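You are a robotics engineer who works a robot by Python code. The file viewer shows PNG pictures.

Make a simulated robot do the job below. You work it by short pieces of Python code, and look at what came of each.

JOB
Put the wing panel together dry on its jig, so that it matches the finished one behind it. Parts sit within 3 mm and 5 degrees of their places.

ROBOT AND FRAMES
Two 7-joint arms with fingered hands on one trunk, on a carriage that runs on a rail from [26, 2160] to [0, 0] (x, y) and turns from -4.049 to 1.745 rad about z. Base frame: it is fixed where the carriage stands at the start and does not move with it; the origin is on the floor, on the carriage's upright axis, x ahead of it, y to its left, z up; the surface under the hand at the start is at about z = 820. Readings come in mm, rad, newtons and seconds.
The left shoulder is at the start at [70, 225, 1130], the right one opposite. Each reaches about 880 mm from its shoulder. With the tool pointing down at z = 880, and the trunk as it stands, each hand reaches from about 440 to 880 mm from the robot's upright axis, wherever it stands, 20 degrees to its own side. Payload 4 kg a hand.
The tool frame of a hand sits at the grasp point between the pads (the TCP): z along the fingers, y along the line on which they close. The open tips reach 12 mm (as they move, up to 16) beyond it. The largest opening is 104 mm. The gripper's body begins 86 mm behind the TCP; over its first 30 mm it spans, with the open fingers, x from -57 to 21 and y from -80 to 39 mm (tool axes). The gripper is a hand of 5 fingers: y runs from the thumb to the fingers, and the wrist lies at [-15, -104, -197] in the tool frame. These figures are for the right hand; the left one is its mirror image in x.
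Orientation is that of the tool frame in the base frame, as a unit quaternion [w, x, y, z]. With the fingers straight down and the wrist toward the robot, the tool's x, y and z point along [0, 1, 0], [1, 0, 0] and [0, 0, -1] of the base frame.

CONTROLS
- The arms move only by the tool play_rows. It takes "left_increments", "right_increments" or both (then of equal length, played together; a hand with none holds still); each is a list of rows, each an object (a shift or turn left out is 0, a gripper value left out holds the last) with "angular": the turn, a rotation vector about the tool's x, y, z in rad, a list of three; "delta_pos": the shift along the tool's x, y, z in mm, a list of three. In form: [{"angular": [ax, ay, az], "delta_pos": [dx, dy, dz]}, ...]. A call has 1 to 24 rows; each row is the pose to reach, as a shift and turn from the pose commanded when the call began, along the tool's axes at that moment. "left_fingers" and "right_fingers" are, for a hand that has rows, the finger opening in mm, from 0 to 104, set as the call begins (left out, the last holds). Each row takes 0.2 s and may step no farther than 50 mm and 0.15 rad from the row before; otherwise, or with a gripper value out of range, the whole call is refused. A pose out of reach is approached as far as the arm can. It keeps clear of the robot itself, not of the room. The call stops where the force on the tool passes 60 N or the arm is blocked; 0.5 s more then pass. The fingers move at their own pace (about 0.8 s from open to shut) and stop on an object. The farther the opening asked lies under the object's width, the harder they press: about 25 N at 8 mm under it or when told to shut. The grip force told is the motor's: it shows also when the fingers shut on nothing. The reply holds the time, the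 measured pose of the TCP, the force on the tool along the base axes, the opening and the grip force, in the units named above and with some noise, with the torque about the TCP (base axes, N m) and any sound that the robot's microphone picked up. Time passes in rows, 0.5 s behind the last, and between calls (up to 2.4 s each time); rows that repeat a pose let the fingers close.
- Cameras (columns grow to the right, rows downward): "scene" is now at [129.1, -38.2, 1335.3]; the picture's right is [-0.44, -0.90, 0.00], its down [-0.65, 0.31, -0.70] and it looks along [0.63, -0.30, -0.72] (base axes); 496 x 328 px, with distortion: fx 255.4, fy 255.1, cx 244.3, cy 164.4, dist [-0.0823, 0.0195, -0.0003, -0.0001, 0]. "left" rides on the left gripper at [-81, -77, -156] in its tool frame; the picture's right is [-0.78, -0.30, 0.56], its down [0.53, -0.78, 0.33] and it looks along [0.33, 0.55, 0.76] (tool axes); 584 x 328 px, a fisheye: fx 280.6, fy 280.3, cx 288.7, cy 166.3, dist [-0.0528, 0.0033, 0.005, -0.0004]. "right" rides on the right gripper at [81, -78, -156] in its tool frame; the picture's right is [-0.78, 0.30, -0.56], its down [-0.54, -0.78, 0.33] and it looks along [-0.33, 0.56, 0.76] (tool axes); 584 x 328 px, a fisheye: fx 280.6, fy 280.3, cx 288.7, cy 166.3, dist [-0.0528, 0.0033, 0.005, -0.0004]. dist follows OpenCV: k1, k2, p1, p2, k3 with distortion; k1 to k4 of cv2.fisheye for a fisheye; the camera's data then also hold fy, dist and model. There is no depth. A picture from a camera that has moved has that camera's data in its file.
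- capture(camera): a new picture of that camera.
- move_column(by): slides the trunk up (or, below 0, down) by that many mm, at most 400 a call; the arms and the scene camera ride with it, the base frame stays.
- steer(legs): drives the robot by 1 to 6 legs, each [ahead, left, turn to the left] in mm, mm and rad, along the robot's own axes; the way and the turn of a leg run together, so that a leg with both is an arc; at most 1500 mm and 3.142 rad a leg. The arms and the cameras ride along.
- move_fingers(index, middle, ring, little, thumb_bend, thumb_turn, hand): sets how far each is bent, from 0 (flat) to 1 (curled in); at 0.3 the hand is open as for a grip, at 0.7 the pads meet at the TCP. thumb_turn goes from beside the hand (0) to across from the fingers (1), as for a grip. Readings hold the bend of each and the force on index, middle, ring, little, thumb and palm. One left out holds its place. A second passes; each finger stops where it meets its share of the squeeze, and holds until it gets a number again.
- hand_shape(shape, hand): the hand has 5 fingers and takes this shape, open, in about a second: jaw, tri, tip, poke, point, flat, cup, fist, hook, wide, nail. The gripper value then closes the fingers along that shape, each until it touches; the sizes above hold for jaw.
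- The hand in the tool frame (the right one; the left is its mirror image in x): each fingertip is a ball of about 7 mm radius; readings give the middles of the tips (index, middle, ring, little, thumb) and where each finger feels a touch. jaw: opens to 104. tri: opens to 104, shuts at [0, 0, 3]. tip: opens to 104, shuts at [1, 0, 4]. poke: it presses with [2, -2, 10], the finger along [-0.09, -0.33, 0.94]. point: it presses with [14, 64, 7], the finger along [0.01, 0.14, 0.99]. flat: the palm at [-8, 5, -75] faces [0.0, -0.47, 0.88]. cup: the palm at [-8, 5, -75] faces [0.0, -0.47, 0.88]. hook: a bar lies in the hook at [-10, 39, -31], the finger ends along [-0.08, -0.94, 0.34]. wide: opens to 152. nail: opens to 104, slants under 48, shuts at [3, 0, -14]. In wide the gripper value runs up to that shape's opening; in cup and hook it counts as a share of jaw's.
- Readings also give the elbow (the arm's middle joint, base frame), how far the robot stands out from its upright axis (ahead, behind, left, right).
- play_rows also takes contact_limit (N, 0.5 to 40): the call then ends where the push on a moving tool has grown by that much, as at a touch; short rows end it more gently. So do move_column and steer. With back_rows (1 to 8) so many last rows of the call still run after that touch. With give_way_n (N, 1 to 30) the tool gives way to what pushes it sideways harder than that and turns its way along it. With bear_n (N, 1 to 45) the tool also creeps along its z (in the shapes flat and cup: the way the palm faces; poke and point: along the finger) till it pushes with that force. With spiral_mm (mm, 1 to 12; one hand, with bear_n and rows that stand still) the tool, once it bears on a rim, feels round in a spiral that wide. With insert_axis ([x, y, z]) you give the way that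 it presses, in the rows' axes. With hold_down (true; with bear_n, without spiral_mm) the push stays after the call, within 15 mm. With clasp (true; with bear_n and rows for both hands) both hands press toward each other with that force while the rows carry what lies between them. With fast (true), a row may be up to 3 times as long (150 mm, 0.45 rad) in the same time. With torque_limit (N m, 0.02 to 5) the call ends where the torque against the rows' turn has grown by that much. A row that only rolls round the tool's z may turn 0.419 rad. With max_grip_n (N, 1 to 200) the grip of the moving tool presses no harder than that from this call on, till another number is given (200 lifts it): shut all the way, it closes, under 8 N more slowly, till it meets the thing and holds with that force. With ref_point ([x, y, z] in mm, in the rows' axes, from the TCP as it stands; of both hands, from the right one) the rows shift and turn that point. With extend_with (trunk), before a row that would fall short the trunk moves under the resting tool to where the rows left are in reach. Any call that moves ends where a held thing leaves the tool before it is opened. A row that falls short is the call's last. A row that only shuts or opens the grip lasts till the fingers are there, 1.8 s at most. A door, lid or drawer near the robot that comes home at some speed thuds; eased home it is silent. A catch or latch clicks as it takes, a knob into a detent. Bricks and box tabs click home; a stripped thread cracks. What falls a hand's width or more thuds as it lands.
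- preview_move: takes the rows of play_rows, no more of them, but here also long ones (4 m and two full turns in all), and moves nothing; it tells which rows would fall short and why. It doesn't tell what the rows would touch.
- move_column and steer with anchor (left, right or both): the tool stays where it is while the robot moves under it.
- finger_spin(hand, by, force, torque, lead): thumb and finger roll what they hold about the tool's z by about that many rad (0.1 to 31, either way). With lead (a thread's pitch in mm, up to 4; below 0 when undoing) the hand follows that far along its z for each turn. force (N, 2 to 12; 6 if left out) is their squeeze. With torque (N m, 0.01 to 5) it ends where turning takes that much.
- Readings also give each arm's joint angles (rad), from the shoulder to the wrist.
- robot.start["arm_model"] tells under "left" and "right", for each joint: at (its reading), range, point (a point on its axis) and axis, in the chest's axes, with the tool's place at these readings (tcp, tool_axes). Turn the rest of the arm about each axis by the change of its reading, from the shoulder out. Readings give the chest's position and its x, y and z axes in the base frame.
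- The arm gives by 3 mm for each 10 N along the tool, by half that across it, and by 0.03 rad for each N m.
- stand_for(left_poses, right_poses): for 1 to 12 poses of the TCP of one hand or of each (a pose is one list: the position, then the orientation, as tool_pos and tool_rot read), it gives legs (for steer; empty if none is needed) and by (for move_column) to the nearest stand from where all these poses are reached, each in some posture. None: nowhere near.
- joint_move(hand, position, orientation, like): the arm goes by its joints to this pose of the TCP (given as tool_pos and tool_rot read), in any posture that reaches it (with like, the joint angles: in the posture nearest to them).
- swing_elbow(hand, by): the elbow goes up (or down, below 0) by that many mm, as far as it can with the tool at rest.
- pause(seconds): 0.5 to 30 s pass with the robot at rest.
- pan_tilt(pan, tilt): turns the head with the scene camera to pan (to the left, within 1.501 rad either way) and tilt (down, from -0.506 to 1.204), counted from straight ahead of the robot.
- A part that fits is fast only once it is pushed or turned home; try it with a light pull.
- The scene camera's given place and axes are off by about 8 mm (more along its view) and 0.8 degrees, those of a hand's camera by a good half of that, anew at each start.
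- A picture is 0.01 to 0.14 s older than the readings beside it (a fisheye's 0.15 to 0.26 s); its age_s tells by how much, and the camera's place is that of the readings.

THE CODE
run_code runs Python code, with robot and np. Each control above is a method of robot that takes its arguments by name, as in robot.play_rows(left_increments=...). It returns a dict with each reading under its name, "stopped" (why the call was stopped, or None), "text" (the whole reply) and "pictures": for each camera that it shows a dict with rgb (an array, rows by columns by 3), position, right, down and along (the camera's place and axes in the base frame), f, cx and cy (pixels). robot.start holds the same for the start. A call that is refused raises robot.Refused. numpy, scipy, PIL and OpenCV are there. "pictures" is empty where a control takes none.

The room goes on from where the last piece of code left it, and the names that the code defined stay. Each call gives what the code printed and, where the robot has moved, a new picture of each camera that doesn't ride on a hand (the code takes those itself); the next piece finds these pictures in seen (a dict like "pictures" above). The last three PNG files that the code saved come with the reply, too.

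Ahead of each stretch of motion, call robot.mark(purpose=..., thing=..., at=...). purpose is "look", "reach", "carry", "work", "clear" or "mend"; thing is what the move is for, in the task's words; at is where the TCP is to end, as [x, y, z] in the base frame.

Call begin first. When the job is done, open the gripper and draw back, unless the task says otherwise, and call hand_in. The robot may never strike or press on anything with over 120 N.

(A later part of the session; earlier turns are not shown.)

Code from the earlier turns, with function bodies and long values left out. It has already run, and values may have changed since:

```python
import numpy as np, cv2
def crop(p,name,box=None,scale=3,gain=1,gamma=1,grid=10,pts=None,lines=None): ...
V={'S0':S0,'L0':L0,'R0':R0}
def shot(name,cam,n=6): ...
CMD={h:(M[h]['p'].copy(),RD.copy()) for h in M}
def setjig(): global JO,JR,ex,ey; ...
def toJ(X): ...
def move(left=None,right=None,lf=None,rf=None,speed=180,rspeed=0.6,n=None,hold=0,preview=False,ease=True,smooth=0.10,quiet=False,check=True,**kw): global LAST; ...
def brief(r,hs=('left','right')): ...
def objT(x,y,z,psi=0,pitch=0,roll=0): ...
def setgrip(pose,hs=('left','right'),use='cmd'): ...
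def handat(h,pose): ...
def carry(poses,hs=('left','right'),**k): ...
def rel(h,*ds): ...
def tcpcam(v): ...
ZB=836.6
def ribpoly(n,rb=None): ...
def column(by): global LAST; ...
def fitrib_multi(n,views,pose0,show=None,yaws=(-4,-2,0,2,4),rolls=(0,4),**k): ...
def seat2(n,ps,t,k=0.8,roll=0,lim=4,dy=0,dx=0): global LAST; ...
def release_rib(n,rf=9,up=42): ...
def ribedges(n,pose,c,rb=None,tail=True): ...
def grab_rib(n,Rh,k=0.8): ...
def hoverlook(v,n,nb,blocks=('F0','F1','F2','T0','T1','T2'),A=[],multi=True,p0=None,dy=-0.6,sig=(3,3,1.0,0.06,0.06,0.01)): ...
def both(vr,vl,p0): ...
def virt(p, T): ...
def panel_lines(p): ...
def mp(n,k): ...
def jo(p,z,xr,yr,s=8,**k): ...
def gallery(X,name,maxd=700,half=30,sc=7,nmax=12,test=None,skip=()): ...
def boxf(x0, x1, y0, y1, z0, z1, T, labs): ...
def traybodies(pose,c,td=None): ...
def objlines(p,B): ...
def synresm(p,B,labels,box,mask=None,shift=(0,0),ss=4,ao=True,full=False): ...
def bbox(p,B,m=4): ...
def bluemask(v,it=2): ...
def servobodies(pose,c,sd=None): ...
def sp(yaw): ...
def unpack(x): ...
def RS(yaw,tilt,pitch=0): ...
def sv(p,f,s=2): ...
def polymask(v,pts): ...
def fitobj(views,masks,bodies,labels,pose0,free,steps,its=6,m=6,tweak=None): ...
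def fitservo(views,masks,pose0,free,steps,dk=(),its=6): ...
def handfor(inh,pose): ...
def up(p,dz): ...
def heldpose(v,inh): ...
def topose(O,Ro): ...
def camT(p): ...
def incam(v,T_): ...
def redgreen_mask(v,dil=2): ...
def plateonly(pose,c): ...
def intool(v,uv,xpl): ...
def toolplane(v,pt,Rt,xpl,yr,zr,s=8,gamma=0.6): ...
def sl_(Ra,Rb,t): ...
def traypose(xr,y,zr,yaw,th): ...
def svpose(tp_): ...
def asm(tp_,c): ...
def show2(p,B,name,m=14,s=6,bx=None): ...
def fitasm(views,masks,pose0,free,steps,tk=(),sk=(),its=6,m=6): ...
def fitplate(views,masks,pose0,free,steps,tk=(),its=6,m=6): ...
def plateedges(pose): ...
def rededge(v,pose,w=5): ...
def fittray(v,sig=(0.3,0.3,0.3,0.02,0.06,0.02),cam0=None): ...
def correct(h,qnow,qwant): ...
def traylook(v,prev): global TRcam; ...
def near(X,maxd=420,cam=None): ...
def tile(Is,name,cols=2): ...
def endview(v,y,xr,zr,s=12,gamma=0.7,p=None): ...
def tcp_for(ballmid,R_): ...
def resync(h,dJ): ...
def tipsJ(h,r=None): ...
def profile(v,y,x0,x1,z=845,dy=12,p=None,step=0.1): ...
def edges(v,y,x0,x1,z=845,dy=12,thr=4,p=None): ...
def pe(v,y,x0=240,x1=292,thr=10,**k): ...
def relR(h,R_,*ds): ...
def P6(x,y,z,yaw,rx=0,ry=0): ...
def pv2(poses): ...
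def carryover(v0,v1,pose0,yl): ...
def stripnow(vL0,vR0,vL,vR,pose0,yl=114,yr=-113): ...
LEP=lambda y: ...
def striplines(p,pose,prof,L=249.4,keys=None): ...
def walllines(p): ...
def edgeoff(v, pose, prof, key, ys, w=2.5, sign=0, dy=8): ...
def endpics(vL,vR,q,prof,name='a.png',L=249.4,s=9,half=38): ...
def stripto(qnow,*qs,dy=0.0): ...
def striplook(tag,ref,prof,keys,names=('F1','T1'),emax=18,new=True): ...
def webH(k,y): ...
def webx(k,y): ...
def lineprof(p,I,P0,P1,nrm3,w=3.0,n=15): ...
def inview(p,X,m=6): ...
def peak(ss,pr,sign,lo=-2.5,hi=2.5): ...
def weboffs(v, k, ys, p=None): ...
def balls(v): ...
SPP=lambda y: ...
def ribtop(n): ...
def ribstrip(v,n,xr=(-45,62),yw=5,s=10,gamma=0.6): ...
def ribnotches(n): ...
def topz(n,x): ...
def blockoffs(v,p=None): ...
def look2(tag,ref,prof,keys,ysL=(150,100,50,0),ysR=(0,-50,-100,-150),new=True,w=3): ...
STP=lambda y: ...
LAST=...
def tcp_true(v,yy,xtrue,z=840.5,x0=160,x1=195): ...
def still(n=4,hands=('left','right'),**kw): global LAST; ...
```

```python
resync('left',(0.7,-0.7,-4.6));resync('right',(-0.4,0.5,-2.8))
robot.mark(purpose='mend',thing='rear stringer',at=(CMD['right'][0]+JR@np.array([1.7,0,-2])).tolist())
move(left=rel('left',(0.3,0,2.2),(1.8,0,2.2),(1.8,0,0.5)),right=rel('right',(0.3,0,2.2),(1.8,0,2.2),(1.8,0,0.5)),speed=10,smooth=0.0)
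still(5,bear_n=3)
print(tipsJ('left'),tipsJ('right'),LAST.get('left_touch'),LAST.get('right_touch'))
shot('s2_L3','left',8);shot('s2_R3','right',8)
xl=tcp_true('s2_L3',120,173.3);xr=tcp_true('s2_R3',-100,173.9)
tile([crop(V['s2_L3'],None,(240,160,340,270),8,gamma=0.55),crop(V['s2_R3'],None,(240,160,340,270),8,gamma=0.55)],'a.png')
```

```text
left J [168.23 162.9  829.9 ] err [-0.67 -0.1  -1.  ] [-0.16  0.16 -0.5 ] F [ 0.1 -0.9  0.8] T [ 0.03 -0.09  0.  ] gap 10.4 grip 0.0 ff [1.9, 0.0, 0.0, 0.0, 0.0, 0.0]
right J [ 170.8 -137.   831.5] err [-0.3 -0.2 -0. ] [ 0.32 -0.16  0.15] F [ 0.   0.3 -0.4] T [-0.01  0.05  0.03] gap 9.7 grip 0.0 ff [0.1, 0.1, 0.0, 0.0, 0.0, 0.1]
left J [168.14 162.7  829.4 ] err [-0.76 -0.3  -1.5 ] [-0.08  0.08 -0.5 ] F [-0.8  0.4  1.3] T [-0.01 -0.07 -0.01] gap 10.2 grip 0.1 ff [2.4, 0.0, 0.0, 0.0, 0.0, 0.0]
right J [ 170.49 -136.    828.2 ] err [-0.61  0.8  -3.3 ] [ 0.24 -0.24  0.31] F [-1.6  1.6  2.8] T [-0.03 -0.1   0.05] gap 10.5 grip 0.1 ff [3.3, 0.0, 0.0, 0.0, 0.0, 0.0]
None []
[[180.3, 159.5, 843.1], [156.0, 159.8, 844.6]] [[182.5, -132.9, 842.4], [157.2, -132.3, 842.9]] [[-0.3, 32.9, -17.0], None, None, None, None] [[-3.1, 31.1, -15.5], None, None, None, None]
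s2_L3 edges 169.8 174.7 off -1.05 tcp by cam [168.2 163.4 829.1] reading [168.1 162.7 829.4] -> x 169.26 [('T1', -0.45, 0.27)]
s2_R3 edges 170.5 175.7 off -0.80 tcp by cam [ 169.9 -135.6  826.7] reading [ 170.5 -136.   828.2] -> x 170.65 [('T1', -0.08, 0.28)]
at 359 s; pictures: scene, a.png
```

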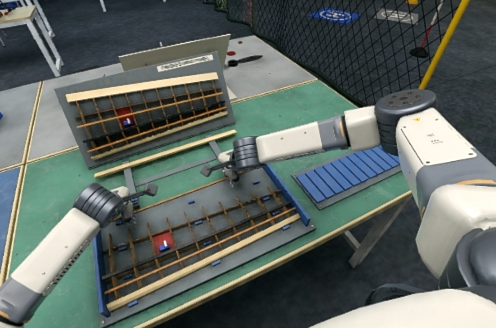

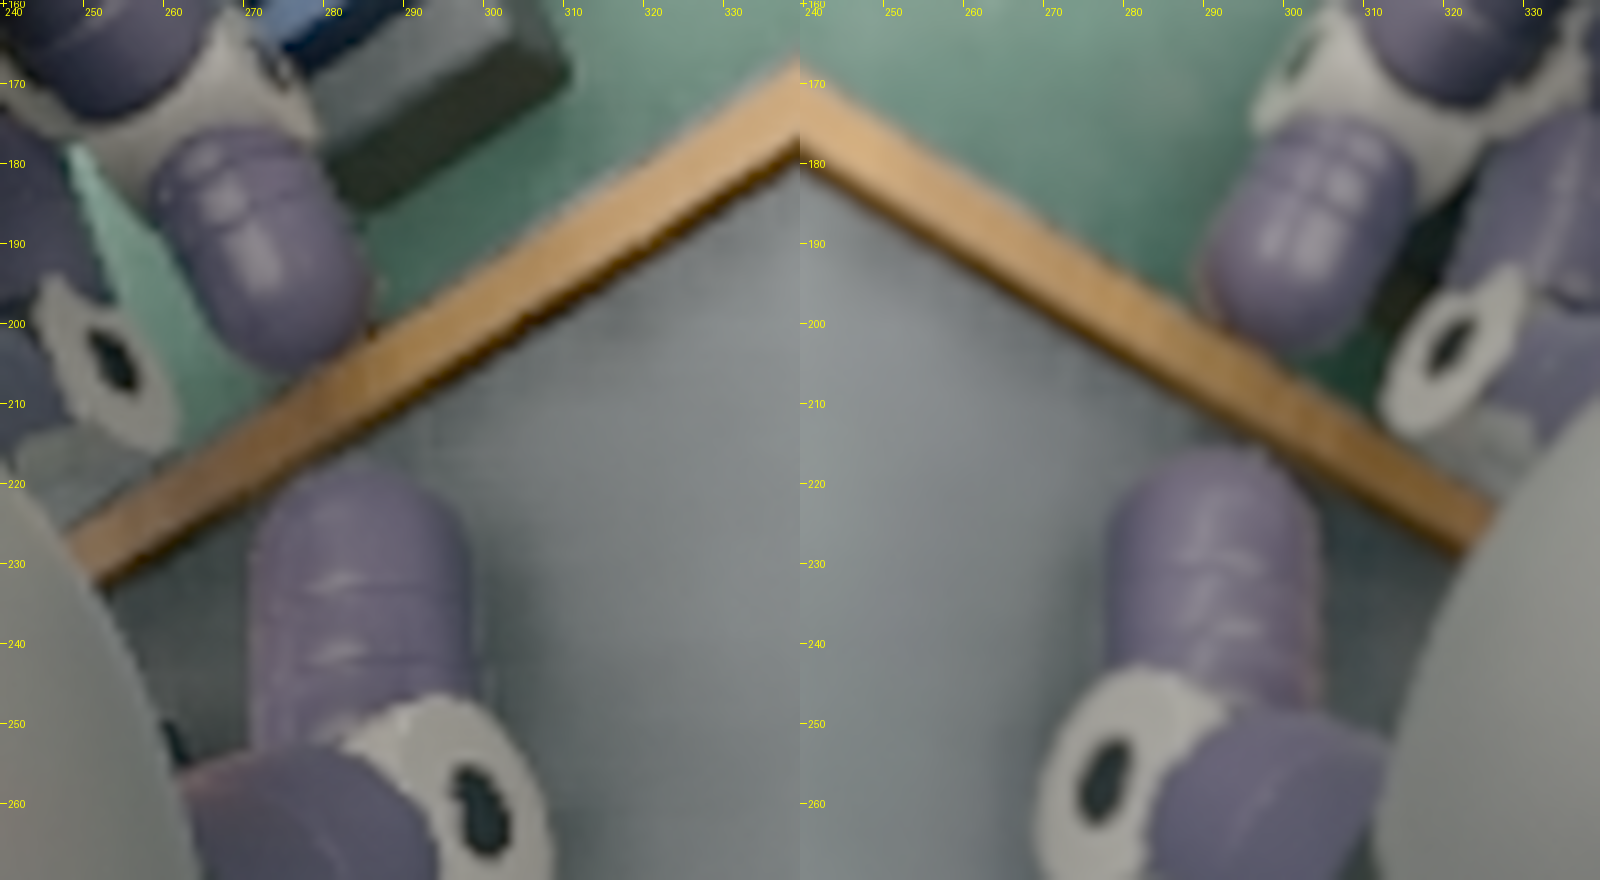

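```python
import inspect
shot('rs_aL','left',8);shot('rs_aR','right',8)
sv(V['rs_aL'],'a.png');sv(V['rs_aR'],'b.png')
print(LAST['text'])
```

```text
clock: 358.6
left_tool_pos: [609.8, 85.6, 829.4]
left_tool_rot: [0.0, 0.715, 0.699, -0.001]
left_ft_force: [-0.8, 0.4, 1.3]
left_mean force: [-0.68, 0.37, 1.83]
left_torque: [-0.01, -0.07, -0.01]
left_finger_gap: 10.2
left_grip_force: 0.1
left_shape: nail
left_bend: [0.74, 0.93, 0.95, 0.96, 0.5, 1.0]
left_finger forces: [2.4, 0.0, 0.0, 0.0, 0.0, 0.0]
left_fingertips: [[-3.1, 12.2, -13.7], [9.1, -4.4, -47.3], [25.1, -7.2, -54.9], [36.0, -8.5, -61.3], [-3.0, -12.1, -15.2]]
left_touch: [[-0.3, 32.9, -17.0], -, -, -, -]
left_joint angles: [0.749, 0.407, -1.025, 1.548, 0.323, -1.251, 0.929]
left_elbow: [296.3, 344.4, 1011.4]
right_tool_pos: [608.0, -213.1, 828.2]
right_tool_rot: [0.0, 0.71, 0.704, 0.003]
right_ft_force: [-1.6, 1.6, 2.8]
right_mean force: [-0.53, 0.75, 1.06]
right_torque: [-0.03, -0.1, 0.05]
right_finger_gap: 10.5
right_grip_force: 0.1
right_shape: nail
right_bend: [0.74, 0.93, 0.95, 0.96, 0.5, 1.0]
right_finger forces: [3.3, 0.0, 0.0, 0.0, 0.0, 0.0]
right_fingertips: [[3.1, 12.1, -14.1], [-9.3, -3.9, -46.1], [-24.8, -7.0, -55.1], [-36.1, -7.7, -61.2], [3.8, -13.2, -14.7]]
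right_touch: [[-3.1, 31.1, -15.5], -, -, -, -]
right_joint angles: [1.302, 0.771, -1.841, 1.625, 0.621, -0.846, 1.354]
right_elbow: [315.4, -446.7, 1163.8]
left joints allow a turn about the tool's z of: [2.269, -2.094]
right joints allow a turn about the tool's z of: [2.618, -0.524]
trunk travel left (down, up): [-734.0, 206.0]
robot x, y, heading: [1.0, -1.7, -0.002]
stands out: [666.0, 228.0, 2382.0, 523.0]
chest position: [-0.5, 0.7, 1237.3]
chest axes: [[1.0, 0.0001, 0.0008], [-0.0001, 1.0, -0.0003], [-0.0008, 0.0003, 1.0]]
head pan, tilt: [-0.452, 0.801]
at 359 s; pictures: a.png, b.png
```

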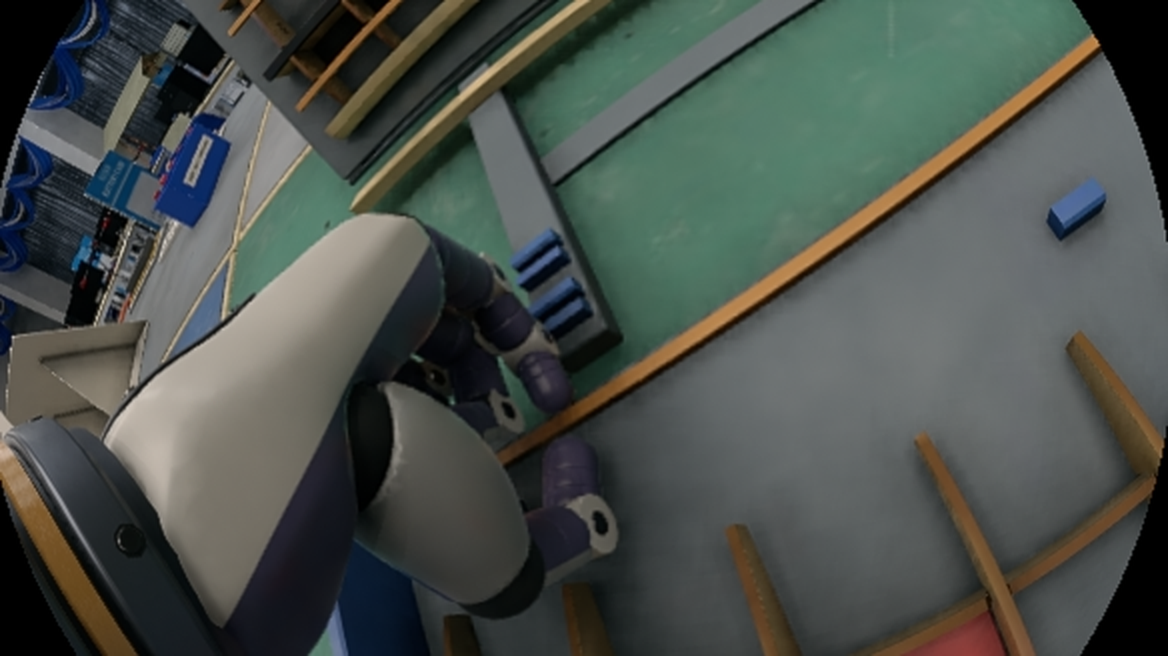

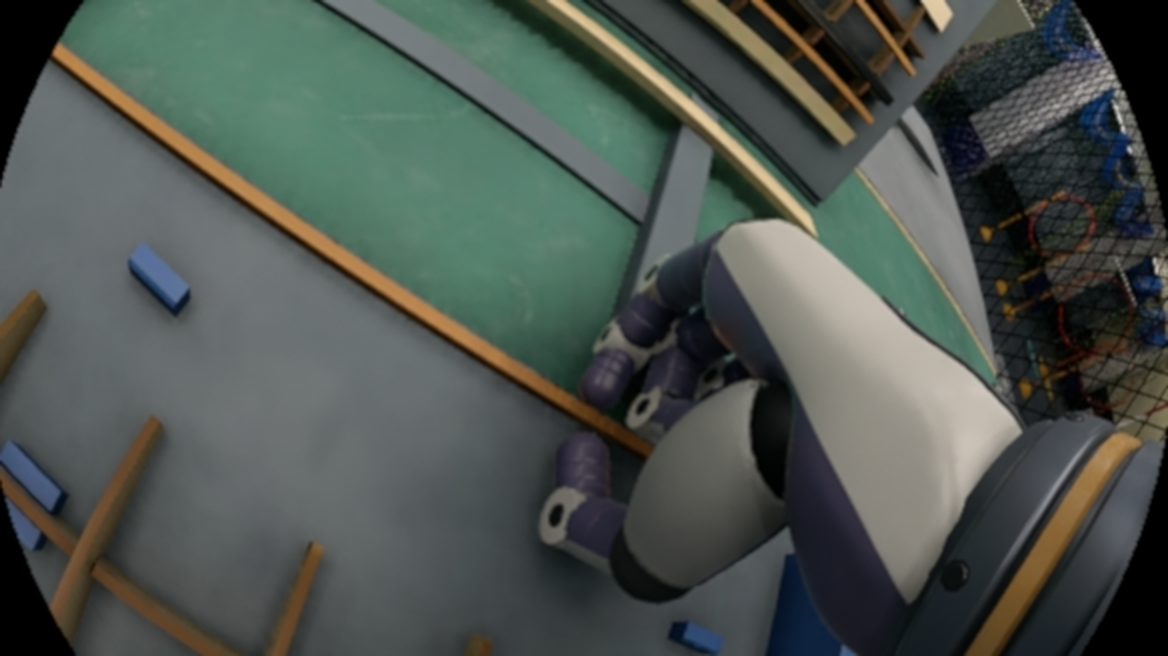

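```python
crop(V['rs_aL'],'a.png',box=(235,150,325,260),scale=9,gamma=0.7,grid=0)
crop(V['rs_aR'],'b.png',box=(255,150,345,260),scale=9,gamma=0.7,grid=0)
print(tipsJ('left').round(1),tipsJ('right').round(1))
for h in ('left','right'): print(h,toJ(CMD[h][0]).round(1),toJ(np.array(LAST[h+'_tool_pos'])).round(1))
print([k for k in V.keys()][-20:])
```

```text
Traceback (most recent call last):
  File "code257", line 3, in <module>
    print(tipsJ('left').round(1),tipsJ('right').round(1))
          ^^^^^^^^^^^^^^^^^^^
AttributeError: 'list' object has no attribute 'round'. Did you mean: 'count'?
at 359 s; pictures: a.png, b.png
```

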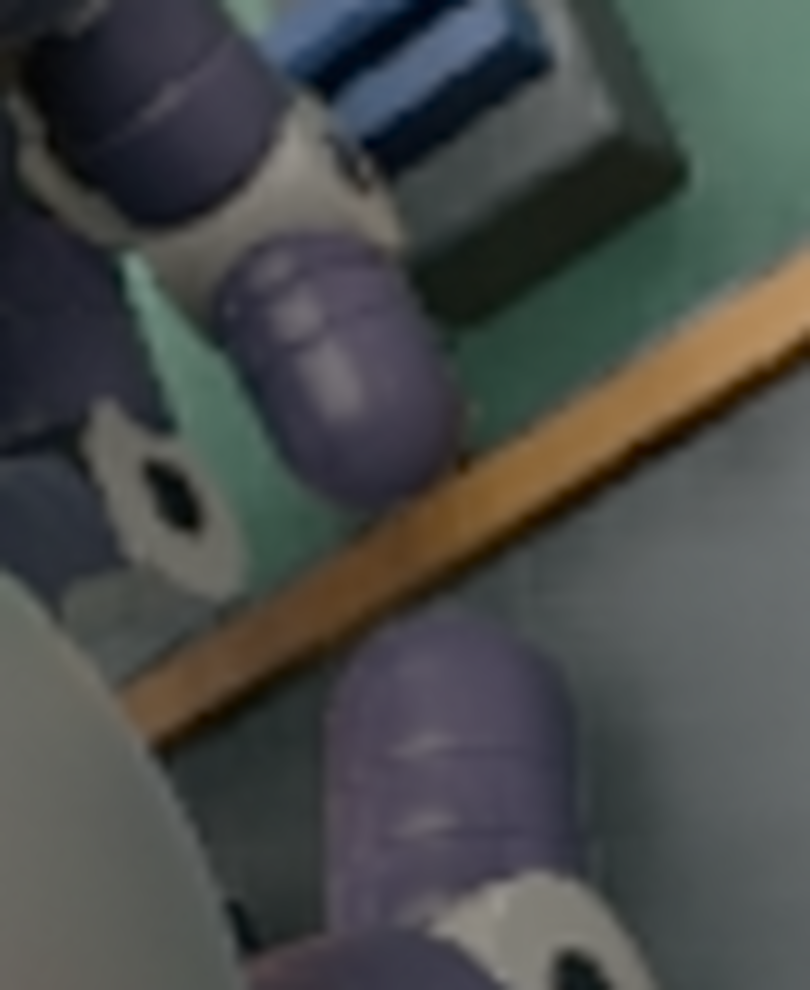

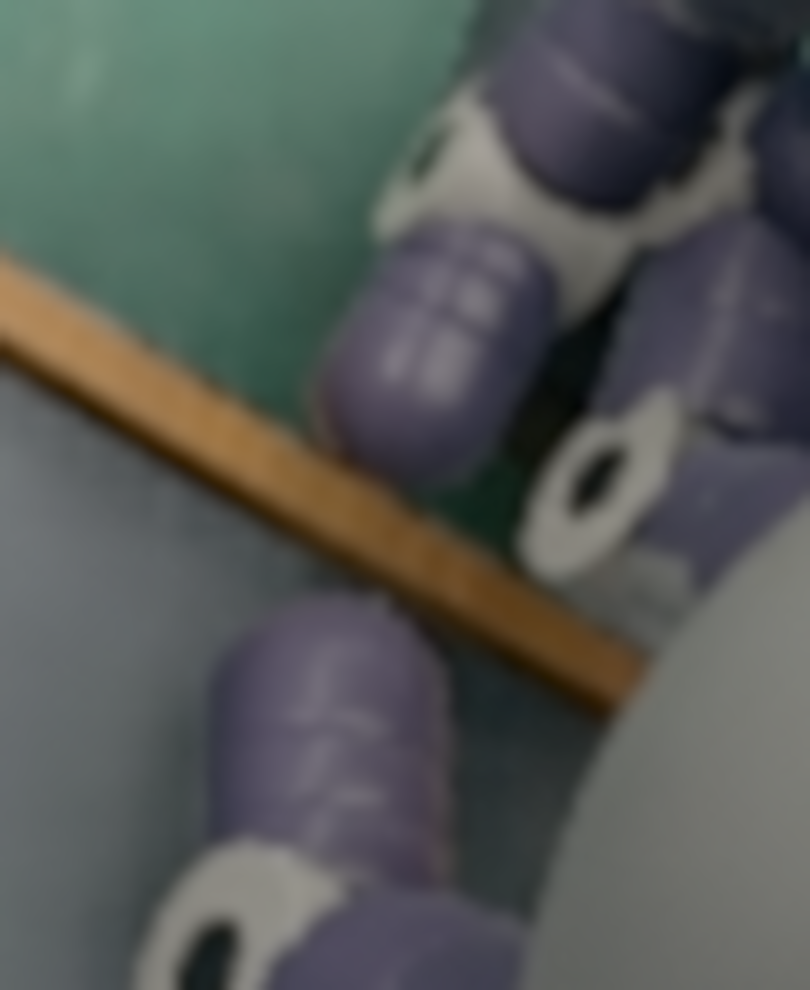

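```python
robot.mark(purpose="reach",thing="rear stringer",at=[float(v) for v in LAST['left_tool_pos']])
still(7,left_fingers=0,right_fingers=0,max_grip_n=5,bear_n=2.5)
for h in ('left','right'):
    print(h,LAST[h+'_finger_gap'],LAST[h+'_grip_force'],LAST[h+'_finger forces'],LAST[h+'_fingertips'][0],LAST[h+'_fingertips'][4],LAST[h+'_touch'])
    print(h,toJ(CMD[h][0]).round(1),toJ(np.array(LAST[h+'_tool_pos'])).round(1))
shot('rs_bL','left',8);shot('rs_bR','right',8)
crop(V['rs_bL'],'a.png',box=(215,140,345,260),scale=7,gamma=0.7,grid=0)
crop(V['rs_bR'],'b.png',box=(235,140,365,260),scale=7,gamma=0.7,grid=0)
```

```text
left J [167.23 163.48 828.1 ] err [-1.67  0.48 -2.8 ] [-0.16  0.16 -0.5 ] F [0.7 0.5 2.8] T [0.02 0.05 0.  ] gap 1.4 grip 5.0 ff [4.6, 0.1, 0.0, 0.0, 4.6, 0.0]
right J [ 170.79 -136.3   828.3 ] err [-0.31  0.5  -3.2 ] [ 0.4  -0.25  0.15] F [-0.2  0.3  1.5] T [ 0.01 -0.01 -0.02] gap 0.4 grip 4.7 ff [6.7, 0.1, 0.0, 0.1, 4.2, 0.0]
None []
left 1.4 5.0 [4.6, 0.1, 0.0, 0.0, 4.6, 0.0] [-3.9, 6.1, -12.9] [-3.6, -10.3, -15.5] [[-0.5, 1.8, -8.3], None, None, None, [-1.1, -4.7, -9.6]]
left [168.9 163.  830.9] [167.2 163.5 828.1]
right 0.4 4.7 [6.7, 0.1, 0.0, 0.1, 4.2, 0.0] [4.9, 5.8, -12.8] [2.1, -9.6, -15.4] [[3.2, 3.9, -7.0], None, None, None, [0.0, -3.8, -8.9]]
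right [ 171.1 -136.8  831.5] [ 170.8 -136.3  828.3]
at 361 s; pictures: scene, a.png, b.png
```

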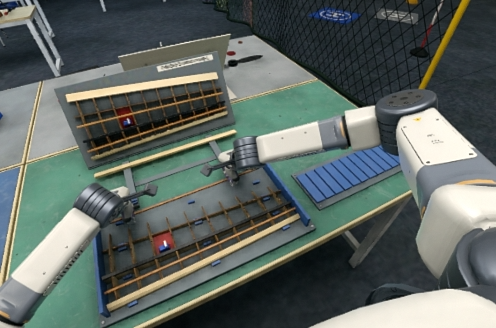

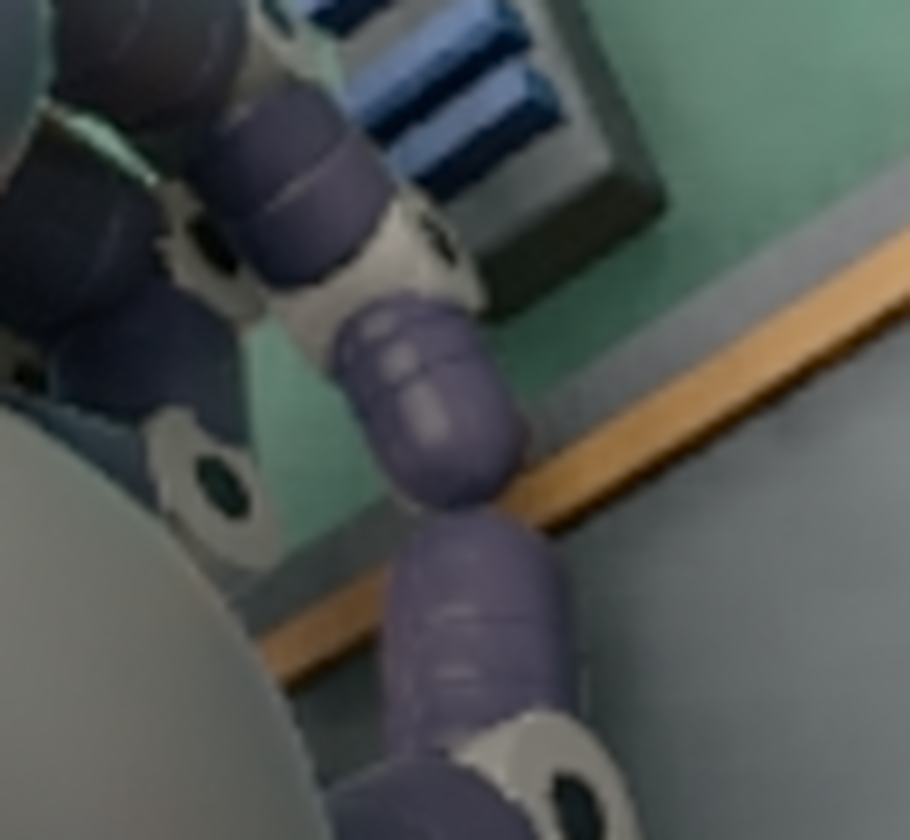

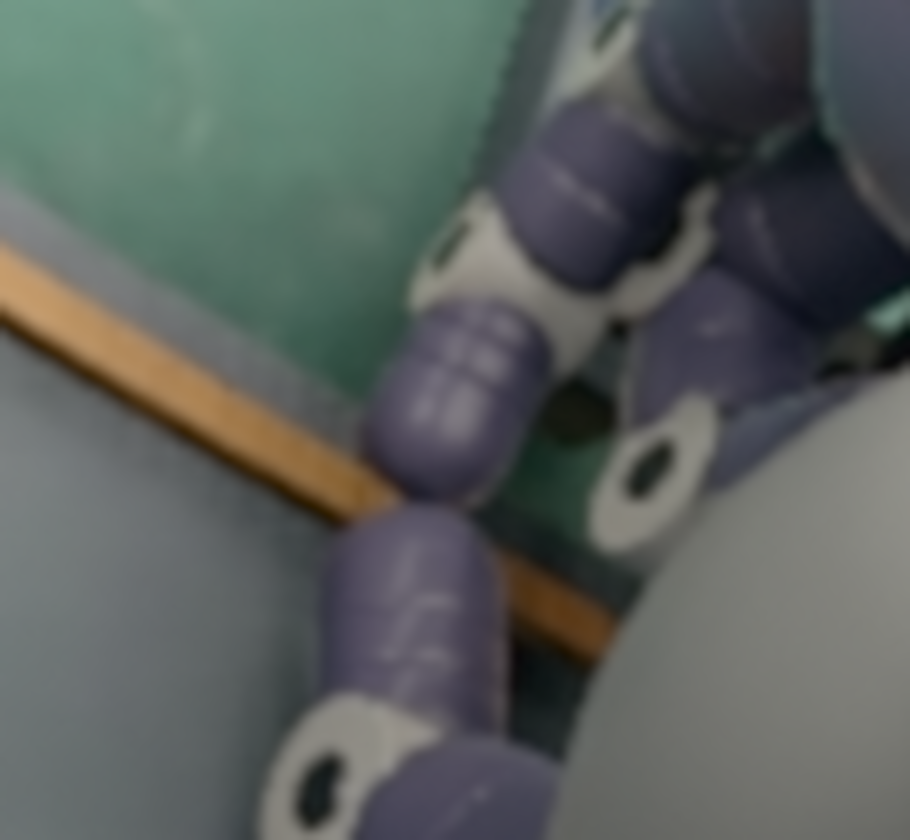

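```python
for v,ys in (('rs_aL',(130,100,50,0)),('rs_bL',(130,100,50,0)),('rs_aR',(0,-50,-100)),('rs_bR',(0,-50,-100))):
    print(v,[(k,a,float(s)) for k,a,s,y,g in blockoffs(v)])
    for y in ys:
        pe(v,y,155,185,z=840.5,thr=12)
print(STP(0))
sv(V['rs_bL'],'a.png');sv(V['rs_bR'],'b.png')
```

```text
rs_aL [('T1', -0.45, 0.27)]
   rs_aL 130 0.54 [(167.6, -30), (169.7, 86), (174.8, -45)]
   rs_aL 100 0.54 [(167.7, -38), (169.9, 101), (174.8, -58)]
   rs_aL 50 0.54 [(167.8, -38), (170.2, 107), (175.0, -61)]
   rs_aL 0 0.54 [(165.3, -8), (168.1, -35), (170.4, 104), (175.2, -58)]
rs_bL [('T1', -0.21, 0.26)]
   rs_bL 130 0.533 [(163.4, -30), (165.5, 84), (170.4, -41), (176.4, -20)]
   rs_bL 100 0.533 [(163.5, -39), (165.6, 100), (170.5, -48), (176.2, -14)]
   rs_bL 50 0.533 [(160.5, -7), (163.7, -38), (165.9, 106), (170.7, -56), (176.4, -13)]
   rs_bL 0 0.533 [(161.2, -9), (163.9, -36), (166.1, 108), (170.9, -53), (176.5, -15)]
rs_aR [('T1', -0.07, 0.28)]
   rs_aR 0 0.544 [(164.8, -6), (168.3, -31), (170.4, 85), (175.5, -50)]
   rs_aR -50 0.544 [(168.4, -31), (170.5, 84), (175.6, -49)]
   rs_aR -100 0.544 [(168.4, -22), (170.5, 67), (175.7, -45)]
rs_bR [('T1', -0.75, 0.28)]
   rs_bR 0 0.539 [(160.2, -7), (163.6, -32), (165.6, 86), (170.6, -43), (176.1, -13)]
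   rs_bR -50 0.539 [(163.6, -30), (165.5, 83), (170.5, -42), (176.0, -13)]
   rs_bR -100 0.539 [(163.6, -23), (165.5, 70), (170.5, -36), (175.9, -13)]
{'FB': (-2.4, 0), 'FT': (-2.4, 3.9), 'BT': (2.4, 3.9), 'BB': (2.4, 0)}
at 361 s; pictures: a.png, b.png
```

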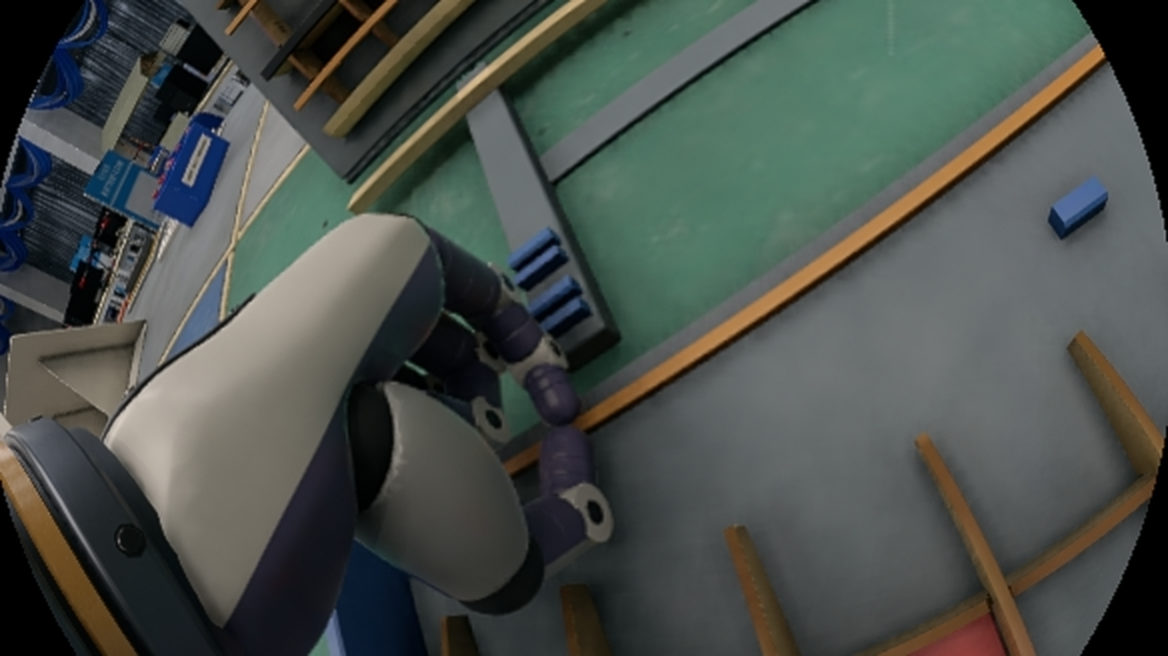

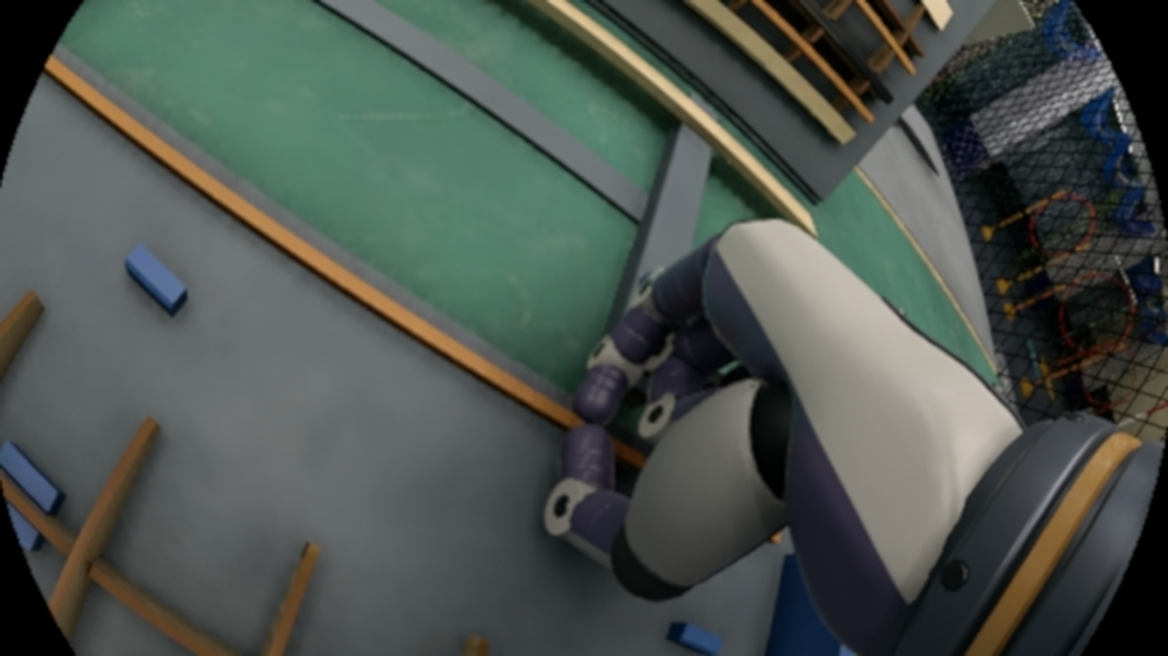

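```python
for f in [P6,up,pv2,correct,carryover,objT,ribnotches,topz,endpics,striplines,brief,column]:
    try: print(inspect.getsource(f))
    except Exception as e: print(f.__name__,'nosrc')
g=globals()
for k in list(g.keys())[-90:]:
    v=g[k]
    if isinstance(v,(tuple,list,np.ndarray)) and len(str(v))<260: print(k,np.round(v,4).tolist() if isinstance(v,np.ndarray) else v)
for n in range(1,11): print(n,ribnotches(n))
```

```text
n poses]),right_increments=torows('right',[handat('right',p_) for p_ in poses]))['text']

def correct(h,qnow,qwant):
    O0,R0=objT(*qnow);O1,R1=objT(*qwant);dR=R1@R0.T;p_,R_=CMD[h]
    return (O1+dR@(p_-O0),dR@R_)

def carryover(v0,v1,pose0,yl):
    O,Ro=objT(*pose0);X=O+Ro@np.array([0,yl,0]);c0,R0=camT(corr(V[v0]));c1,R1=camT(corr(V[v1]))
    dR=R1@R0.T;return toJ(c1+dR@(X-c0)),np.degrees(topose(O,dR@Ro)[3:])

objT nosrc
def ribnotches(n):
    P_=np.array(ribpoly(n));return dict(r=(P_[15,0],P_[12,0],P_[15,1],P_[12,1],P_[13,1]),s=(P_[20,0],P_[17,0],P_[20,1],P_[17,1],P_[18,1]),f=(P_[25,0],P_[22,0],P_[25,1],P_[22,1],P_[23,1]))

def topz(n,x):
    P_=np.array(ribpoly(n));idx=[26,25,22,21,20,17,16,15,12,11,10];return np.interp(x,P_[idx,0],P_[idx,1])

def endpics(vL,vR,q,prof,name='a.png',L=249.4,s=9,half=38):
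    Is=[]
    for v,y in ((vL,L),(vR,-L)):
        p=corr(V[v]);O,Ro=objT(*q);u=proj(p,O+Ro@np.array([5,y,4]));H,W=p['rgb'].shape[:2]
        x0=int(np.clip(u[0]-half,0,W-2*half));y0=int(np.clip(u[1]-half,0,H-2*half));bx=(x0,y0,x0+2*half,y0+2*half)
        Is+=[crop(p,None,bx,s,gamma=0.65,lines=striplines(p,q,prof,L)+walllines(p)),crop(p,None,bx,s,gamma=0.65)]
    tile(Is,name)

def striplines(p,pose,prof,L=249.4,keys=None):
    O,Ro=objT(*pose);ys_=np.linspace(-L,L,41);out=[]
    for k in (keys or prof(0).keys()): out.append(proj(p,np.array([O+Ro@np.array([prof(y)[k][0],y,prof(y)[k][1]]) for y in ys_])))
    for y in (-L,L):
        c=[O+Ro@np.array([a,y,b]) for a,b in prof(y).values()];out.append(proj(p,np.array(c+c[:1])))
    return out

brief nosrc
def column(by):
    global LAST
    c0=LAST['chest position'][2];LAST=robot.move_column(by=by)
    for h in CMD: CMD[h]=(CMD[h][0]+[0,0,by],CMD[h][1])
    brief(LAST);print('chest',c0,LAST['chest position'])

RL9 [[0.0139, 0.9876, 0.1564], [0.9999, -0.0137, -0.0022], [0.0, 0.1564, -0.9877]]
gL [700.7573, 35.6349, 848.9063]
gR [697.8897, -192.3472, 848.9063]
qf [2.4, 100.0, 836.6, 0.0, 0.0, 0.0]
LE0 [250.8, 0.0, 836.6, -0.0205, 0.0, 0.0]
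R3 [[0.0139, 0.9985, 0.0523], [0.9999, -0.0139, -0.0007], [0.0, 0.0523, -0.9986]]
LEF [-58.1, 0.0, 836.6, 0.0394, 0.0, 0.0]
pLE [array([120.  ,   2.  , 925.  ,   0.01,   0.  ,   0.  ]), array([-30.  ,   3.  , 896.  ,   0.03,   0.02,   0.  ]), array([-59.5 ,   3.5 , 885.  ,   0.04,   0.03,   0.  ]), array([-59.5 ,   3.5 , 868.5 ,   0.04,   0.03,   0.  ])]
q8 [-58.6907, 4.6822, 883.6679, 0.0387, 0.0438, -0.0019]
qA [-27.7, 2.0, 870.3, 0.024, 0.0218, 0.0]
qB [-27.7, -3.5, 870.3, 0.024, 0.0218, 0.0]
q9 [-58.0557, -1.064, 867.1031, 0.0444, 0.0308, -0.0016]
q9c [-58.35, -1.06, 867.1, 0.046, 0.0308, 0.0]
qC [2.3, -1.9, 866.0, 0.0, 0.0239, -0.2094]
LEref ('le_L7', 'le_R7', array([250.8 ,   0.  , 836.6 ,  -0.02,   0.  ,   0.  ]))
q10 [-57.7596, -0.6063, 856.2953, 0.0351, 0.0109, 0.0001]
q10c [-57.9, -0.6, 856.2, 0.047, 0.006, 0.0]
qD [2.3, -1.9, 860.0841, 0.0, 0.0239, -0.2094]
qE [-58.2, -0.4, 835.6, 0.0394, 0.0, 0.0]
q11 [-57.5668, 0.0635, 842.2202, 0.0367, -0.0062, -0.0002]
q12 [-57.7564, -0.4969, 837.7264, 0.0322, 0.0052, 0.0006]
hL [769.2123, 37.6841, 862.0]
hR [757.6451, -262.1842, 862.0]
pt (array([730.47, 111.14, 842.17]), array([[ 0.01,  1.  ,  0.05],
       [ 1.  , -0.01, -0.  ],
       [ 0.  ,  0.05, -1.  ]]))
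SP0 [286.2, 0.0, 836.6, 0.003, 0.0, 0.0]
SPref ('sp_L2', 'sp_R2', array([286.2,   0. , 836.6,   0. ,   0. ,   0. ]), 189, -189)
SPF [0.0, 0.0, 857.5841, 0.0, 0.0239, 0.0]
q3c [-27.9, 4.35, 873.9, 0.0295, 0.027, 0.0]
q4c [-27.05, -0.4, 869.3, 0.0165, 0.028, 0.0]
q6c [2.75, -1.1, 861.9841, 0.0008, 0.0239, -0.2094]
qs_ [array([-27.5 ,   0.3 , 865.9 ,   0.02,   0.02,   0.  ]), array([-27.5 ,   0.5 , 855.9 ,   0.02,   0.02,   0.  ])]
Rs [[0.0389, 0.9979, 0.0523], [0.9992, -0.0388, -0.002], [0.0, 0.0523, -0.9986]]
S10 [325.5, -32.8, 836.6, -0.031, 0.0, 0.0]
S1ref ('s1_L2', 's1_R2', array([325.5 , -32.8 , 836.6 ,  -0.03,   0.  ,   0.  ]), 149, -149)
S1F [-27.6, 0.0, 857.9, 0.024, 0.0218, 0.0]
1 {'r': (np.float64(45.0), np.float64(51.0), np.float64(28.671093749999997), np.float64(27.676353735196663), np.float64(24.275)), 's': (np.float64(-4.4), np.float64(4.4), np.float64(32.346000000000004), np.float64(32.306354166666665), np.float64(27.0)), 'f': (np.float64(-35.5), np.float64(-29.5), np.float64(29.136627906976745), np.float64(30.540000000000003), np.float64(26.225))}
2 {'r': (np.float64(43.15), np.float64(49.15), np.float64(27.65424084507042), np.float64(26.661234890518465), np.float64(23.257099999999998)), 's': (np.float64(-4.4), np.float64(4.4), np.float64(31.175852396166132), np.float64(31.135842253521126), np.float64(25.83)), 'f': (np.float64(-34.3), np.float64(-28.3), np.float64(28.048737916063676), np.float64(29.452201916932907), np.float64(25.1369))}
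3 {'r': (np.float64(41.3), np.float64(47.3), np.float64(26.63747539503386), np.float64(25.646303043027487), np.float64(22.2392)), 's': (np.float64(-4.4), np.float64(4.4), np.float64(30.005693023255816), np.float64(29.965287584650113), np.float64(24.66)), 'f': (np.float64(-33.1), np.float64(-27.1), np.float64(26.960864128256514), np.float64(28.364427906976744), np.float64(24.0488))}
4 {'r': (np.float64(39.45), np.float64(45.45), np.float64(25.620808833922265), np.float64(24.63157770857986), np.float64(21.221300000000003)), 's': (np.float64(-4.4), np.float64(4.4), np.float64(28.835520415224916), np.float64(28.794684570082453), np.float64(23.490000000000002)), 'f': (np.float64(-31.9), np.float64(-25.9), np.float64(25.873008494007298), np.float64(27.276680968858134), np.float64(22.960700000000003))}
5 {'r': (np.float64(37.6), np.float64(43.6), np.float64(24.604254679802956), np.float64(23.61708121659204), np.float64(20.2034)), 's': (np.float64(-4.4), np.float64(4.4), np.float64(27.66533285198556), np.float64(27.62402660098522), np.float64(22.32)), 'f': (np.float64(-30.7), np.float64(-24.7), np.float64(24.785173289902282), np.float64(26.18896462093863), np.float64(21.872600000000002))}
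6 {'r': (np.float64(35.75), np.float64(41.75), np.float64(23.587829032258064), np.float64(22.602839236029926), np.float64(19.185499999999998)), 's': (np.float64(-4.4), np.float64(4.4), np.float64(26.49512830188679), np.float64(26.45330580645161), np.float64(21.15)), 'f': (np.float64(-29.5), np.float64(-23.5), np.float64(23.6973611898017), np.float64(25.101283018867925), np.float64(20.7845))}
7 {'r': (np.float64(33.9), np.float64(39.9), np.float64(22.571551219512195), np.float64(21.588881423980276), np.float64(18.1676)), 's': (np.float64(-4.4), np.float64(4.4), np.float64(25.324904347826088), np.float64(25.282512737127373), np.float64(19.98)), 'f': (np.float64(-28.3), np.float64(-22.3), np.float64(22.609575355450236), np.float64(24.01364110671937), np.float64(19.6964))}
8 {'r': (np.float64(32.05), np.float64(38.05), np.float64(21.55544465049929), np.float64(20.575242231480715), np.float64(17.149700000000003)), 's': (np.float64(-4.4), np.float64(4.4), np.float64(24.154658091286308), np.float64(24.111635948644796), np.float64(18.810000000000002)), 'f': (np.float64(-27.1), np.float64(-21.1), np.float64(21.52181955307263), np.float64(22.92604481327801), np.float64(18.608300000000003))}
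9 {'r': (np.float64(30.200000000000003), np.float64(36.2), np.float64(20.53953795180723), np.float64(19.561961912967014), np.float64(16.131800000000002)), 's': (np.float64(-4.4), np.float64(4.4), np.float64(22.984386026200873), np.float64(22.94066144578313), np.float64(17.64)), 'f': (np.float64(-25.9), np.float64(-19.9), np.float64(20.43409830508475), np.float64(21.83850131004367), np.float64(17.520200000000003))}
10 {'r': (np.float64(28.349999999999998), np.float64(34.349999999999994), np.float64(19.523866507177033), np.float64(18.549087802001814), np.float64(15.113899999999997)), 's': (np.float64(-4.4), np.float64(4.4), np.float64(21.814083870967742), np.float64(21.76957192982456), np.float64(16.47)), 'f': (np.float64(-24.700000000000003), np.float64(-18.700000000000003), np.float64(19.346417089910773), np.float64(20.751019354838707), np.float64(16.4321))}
at 361 s; pictures: none, as the robot has not moved
```

```python
def toolray(cam,u,v):
    p=V[cam];
    K=np.array([[p['f'],0,p['cx']],[0,p.get('fy',p['f']),p['cy']],[0,0,1.]])
    n=cv2.fisheye.undistortPoints(np.array([[[u,v]]],float),K,np.array([-0.0528,0.0033,0.005,-0.0004]))[0,0]
    if 'L' in cam[-2:]: c=np.array([-81,-77,-156.]);r=np.array([-0.78,-0.30,0.56]);dn=np.array([0.53,-0.78,0.33]);al=np.array([0.33,0.55,0.76])
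    else: c=np.array([81,-78,-156.]);r=np.array([-0.78,0.30,-0.56]);dn=np.array([-0.54,-0.78,0.33]);al=np.array([-0.33,0.56,0.76])
    return c,al+n[0]*r+n[1]*dn
def onx(cam,u,v,x):
    c,dv=toolray(cam,u,v);return (c+dv*(x-c[0])/dv[0]).round(1)
print(V['rs_bL'].keys())
print('thumb IP',onx('rs_bL',297,255.5,-10.6),onx('rs_bL',297,255.5,-12))
print('index DIP',onx('rs_bL',277.5,175,-10.9),onx('rs_bL',277.5,175,-12))
print('thumb ball',onx('rs_bL',283,221,-3.6),'index ball',onx('rs_bL',280,203,-3.9))
print('thumb IP R',onx('rs_bR',280.5,253.5,10),onx('rs_bR',280.5,253.5,9))
print('index DIP R',onx('rs_bR',299.5,174.5,12))
crop(V['rs_bL'],'a.png',box=(235,190,335,320),scale=7,gamma=0.7,grid=10)
```

```text
dict_keys(['position', 'right', 'down', 'along', 'f', 'cx', 'cy', 'fy', 'dist', 'model', 'age_s', 'rgb', 'cam', 'tp', 'tR', 'tips'])
thumb IP [-10.6 -35.7 -26.4] [-12.  -36.6 -29. ]
index DIP [-10.9  22.8 -17.2] [-12.   21.3 -19.3]
thumb ball [ -3.6  -8.1 -16.4] index ball [ -3.9   6.  -13.1]
thumb IP R [ 10.  -33.9 -25.5] [  9.  -33.3 -23.7]
index DIP R [ 12.   22.7 -18.7]
at 361 s; pictures: a.png
```

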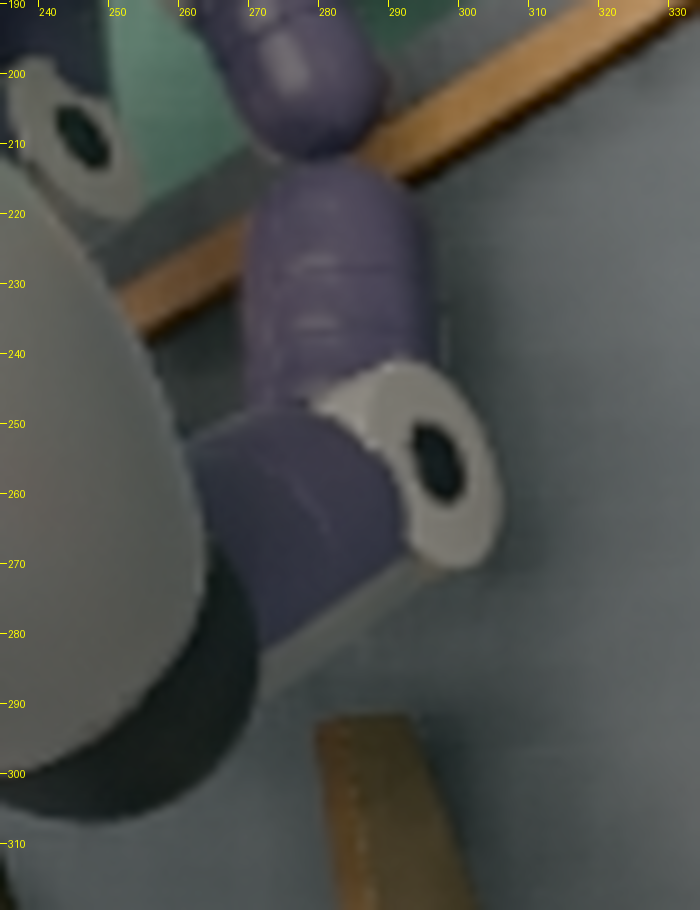

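```python
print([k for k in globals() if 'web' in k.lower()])
for n in (2,3,8,9):
    y=225-50*(n-1);xb=66.2+0.0564*y;print(n,y,round(xb,1),round(float(topz(n,xb)),1),'str bottom',round(19.7+0.0204*y,1))
print(np.round(ribpoly(3),1).tolist())
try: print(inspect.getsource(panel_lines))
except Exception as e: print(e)
for h in ('left','right'):
    print(h,toJ(CMD[h][0]).round(1),toJ(np.array(LAST[h+'_tool_pos'])).round(1))
```

```text
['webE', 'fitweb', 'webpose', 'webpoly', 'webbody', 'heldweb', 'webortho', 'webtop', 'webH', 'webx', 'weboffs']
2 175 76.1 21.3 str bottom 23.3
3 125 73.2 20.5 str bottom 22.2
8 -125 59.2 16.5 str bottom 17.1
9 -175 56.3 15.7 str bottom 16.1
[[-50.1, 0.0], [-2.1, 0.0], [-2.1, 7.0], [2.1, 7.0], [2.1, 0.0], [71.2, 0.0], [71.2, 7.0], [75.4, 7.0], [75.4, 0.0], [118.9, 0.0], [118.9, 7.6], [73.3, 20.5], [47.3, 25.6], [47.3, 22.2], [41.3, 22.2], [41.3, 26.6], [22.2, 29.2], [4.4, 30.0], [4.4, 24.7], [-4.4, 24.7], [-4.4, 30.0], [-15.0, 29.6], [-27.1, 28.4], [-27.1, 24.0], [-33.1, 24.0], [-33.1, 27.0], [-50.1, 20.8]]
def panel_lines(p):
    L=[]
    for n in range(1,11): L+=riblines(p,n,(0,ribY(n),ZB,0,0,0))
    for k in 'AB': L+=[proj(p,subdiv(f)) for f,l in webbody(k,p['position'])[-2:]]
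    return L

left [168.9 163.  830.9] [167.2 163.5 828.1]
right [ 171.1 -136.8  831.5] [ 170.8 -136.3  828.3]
at 361 s; pictures: none, as the robot has not moved
```

```python
try: print([ (y,webH('B',y)) for y in (147,0,-146)])
except Exception as e: print(e)
# bear_n crept the commanded pose: estimate from readings
resync('left',(0,0,-2.6));resync('right',(0,0,-3.2))
S20=P6(168.2,12.7,ZB,0.001)
S2ref=('rs_bL','rs_bR',S20,147,-146)
S2F=P6(40.1,0,ZB+19.7,-0.037,0.0204,0)
setgrip(S20)
path=[up(S20,10),P6(168.2,10,ZB+42,0.0),P6(120,5,ZB+48,-0.015,0.01),P6(41,3,ZB+42,-0.037,0.03),P6(40.1,3,ZB+19.7+13,-0.037,0.0204)]
print(pv2(path))
for q_ in (path[-1],S2F):
    O,Ro=objT(*q_);print([toJ(O+Ro@np.array([0,y,0])).round(1) for y in (248.8,-248.8)])
```

```text
[(147, np.float64(13.562522028437176)), (0, np.float64(13.560681563205916)), (-146, np.float64(13.558853618146298))]
every row is in reach
left fingertips at the last pose, as now bent (base frame): [[494.0, 74.0, 876.0], [486.0, 87.0, 921.0], [485.0, 103.0, 928.0], [485.0, 114.0, 933.0], [478.0, 76.0, 878.0]]
right fingertips at the last pose, as now bent (base frame): [[480.0, -219.0, 869.0], [471.0, -231.0, 913.0], [468.0, -248.0, 919.0], [466.0, -259.0, 924.0], [464.0, -220.0, 871.0]]
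[array([ 49.3, 251.6, 874.4]), array([  30.9, -245.6,  864.2])]
[array([ 49.3, 248.6, 861.4]), array([  30.9, -248.6,  851.2])]
at 361 s; pictures: scene
```

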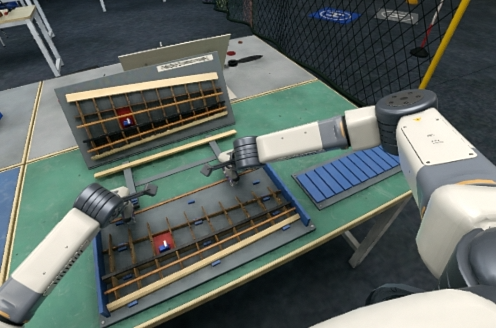

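```python
robot.mark(purpose="carry",thing="rear stringer",at=[float(v) for v in handat('left',S2F)[0]])
carry([P6(168.6,12.7,ZB+8,0.001),P6(170,11,ZB+24,0.0)],speed=35,max_grip_n=5)
for h in ('left','right'):
    print(h,LAST[h+'_finger_gap'],LAST[h+'_finger forces'],LAST[h+'_touch'][0],LAST[h+'_touch'][4])
shot('rs_cL','left',8);shot('rs_cR','right',8)
tile([crop(V['rs_bL'],None,box=(215,120,375,260),scale=4,gamma=0.7,grid=0),crop(V['rs_cL'],None,box=(215,120,375,260),scale=4,gamma=0.7,grid=0),crop(V['rs_bR'],None,box=(205,120,365,260),scale=4,gamma=0.7,grid=0),crop(V['rs_cR'],None,box=(205,120,365,260),scale=4,gamma=0.7,grid=0)],'a.png')
q=look2('rs_c',S2ref,STP,(('FT',1),('BT',-1)),ysL=(110,60,0),ysR=(-20,-70,-120),new=False)
```

```text
left J [170.06 161.32 850.  ] err [-0.79  0.02 -2.3 ] [ 0.    0.32 -0.44] F [ 0.4 -0.3  0.7] T [ 0.01 -0.01 -0.06] gap 0.6 grip 5.4 ff [3.5, 0.1, 0.0, 0.0, 3.9, 0.1]
right J [ 172.42 -138.27  849.5 ] err [-0.33  0.23 -2.8 ] [ 0.32 -0.16  0.04] F [ 0.4  0.6 -0.2] T [ 0.02 -0.01 -0.03] gap 0.2 grip 4.5 ff [3.8, 0.1, 0.1, 0.0, 4.0, 0.0]
left 0.6 [3.5, 0.1, 0.0, 0.0, 3.9, 0.1] [-1.3, 0.7, -8.1] [-1.2, -3.7, -9.2]
right 0.2 [3.8, 0.1, 0.1, 0.0, 4.0, 0.0] [1.3, 1.0, -8.8] [0.7, -3.9, -8.7]
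rs_cL [('T1', 0.63, 0.21)]
rs_cR [('T1', -0.08, 0.23)]
  L [170.9 158.2 857.5] [ 0.1 -0.  -0.1] R [ 170.5 -136.4  858. ] [ 0.2 -0.1  0.1] -> [170.691, 10.4369, 857.7807, -0.0014, -0.0018, 0.0001]
now FT [-0.5, -0.2, 0.2] [-0.9, -0.8, -0.6]
now BT [-0.5, -0.3, 0.2] [-0.7, -0.6, -0.4]
A [None, None, None] [None, None, None]
B [None, (0.68, 0.95), None] [(-0.35, 1.67), None, None]
at 363 s; pictures: scene, a.png
```

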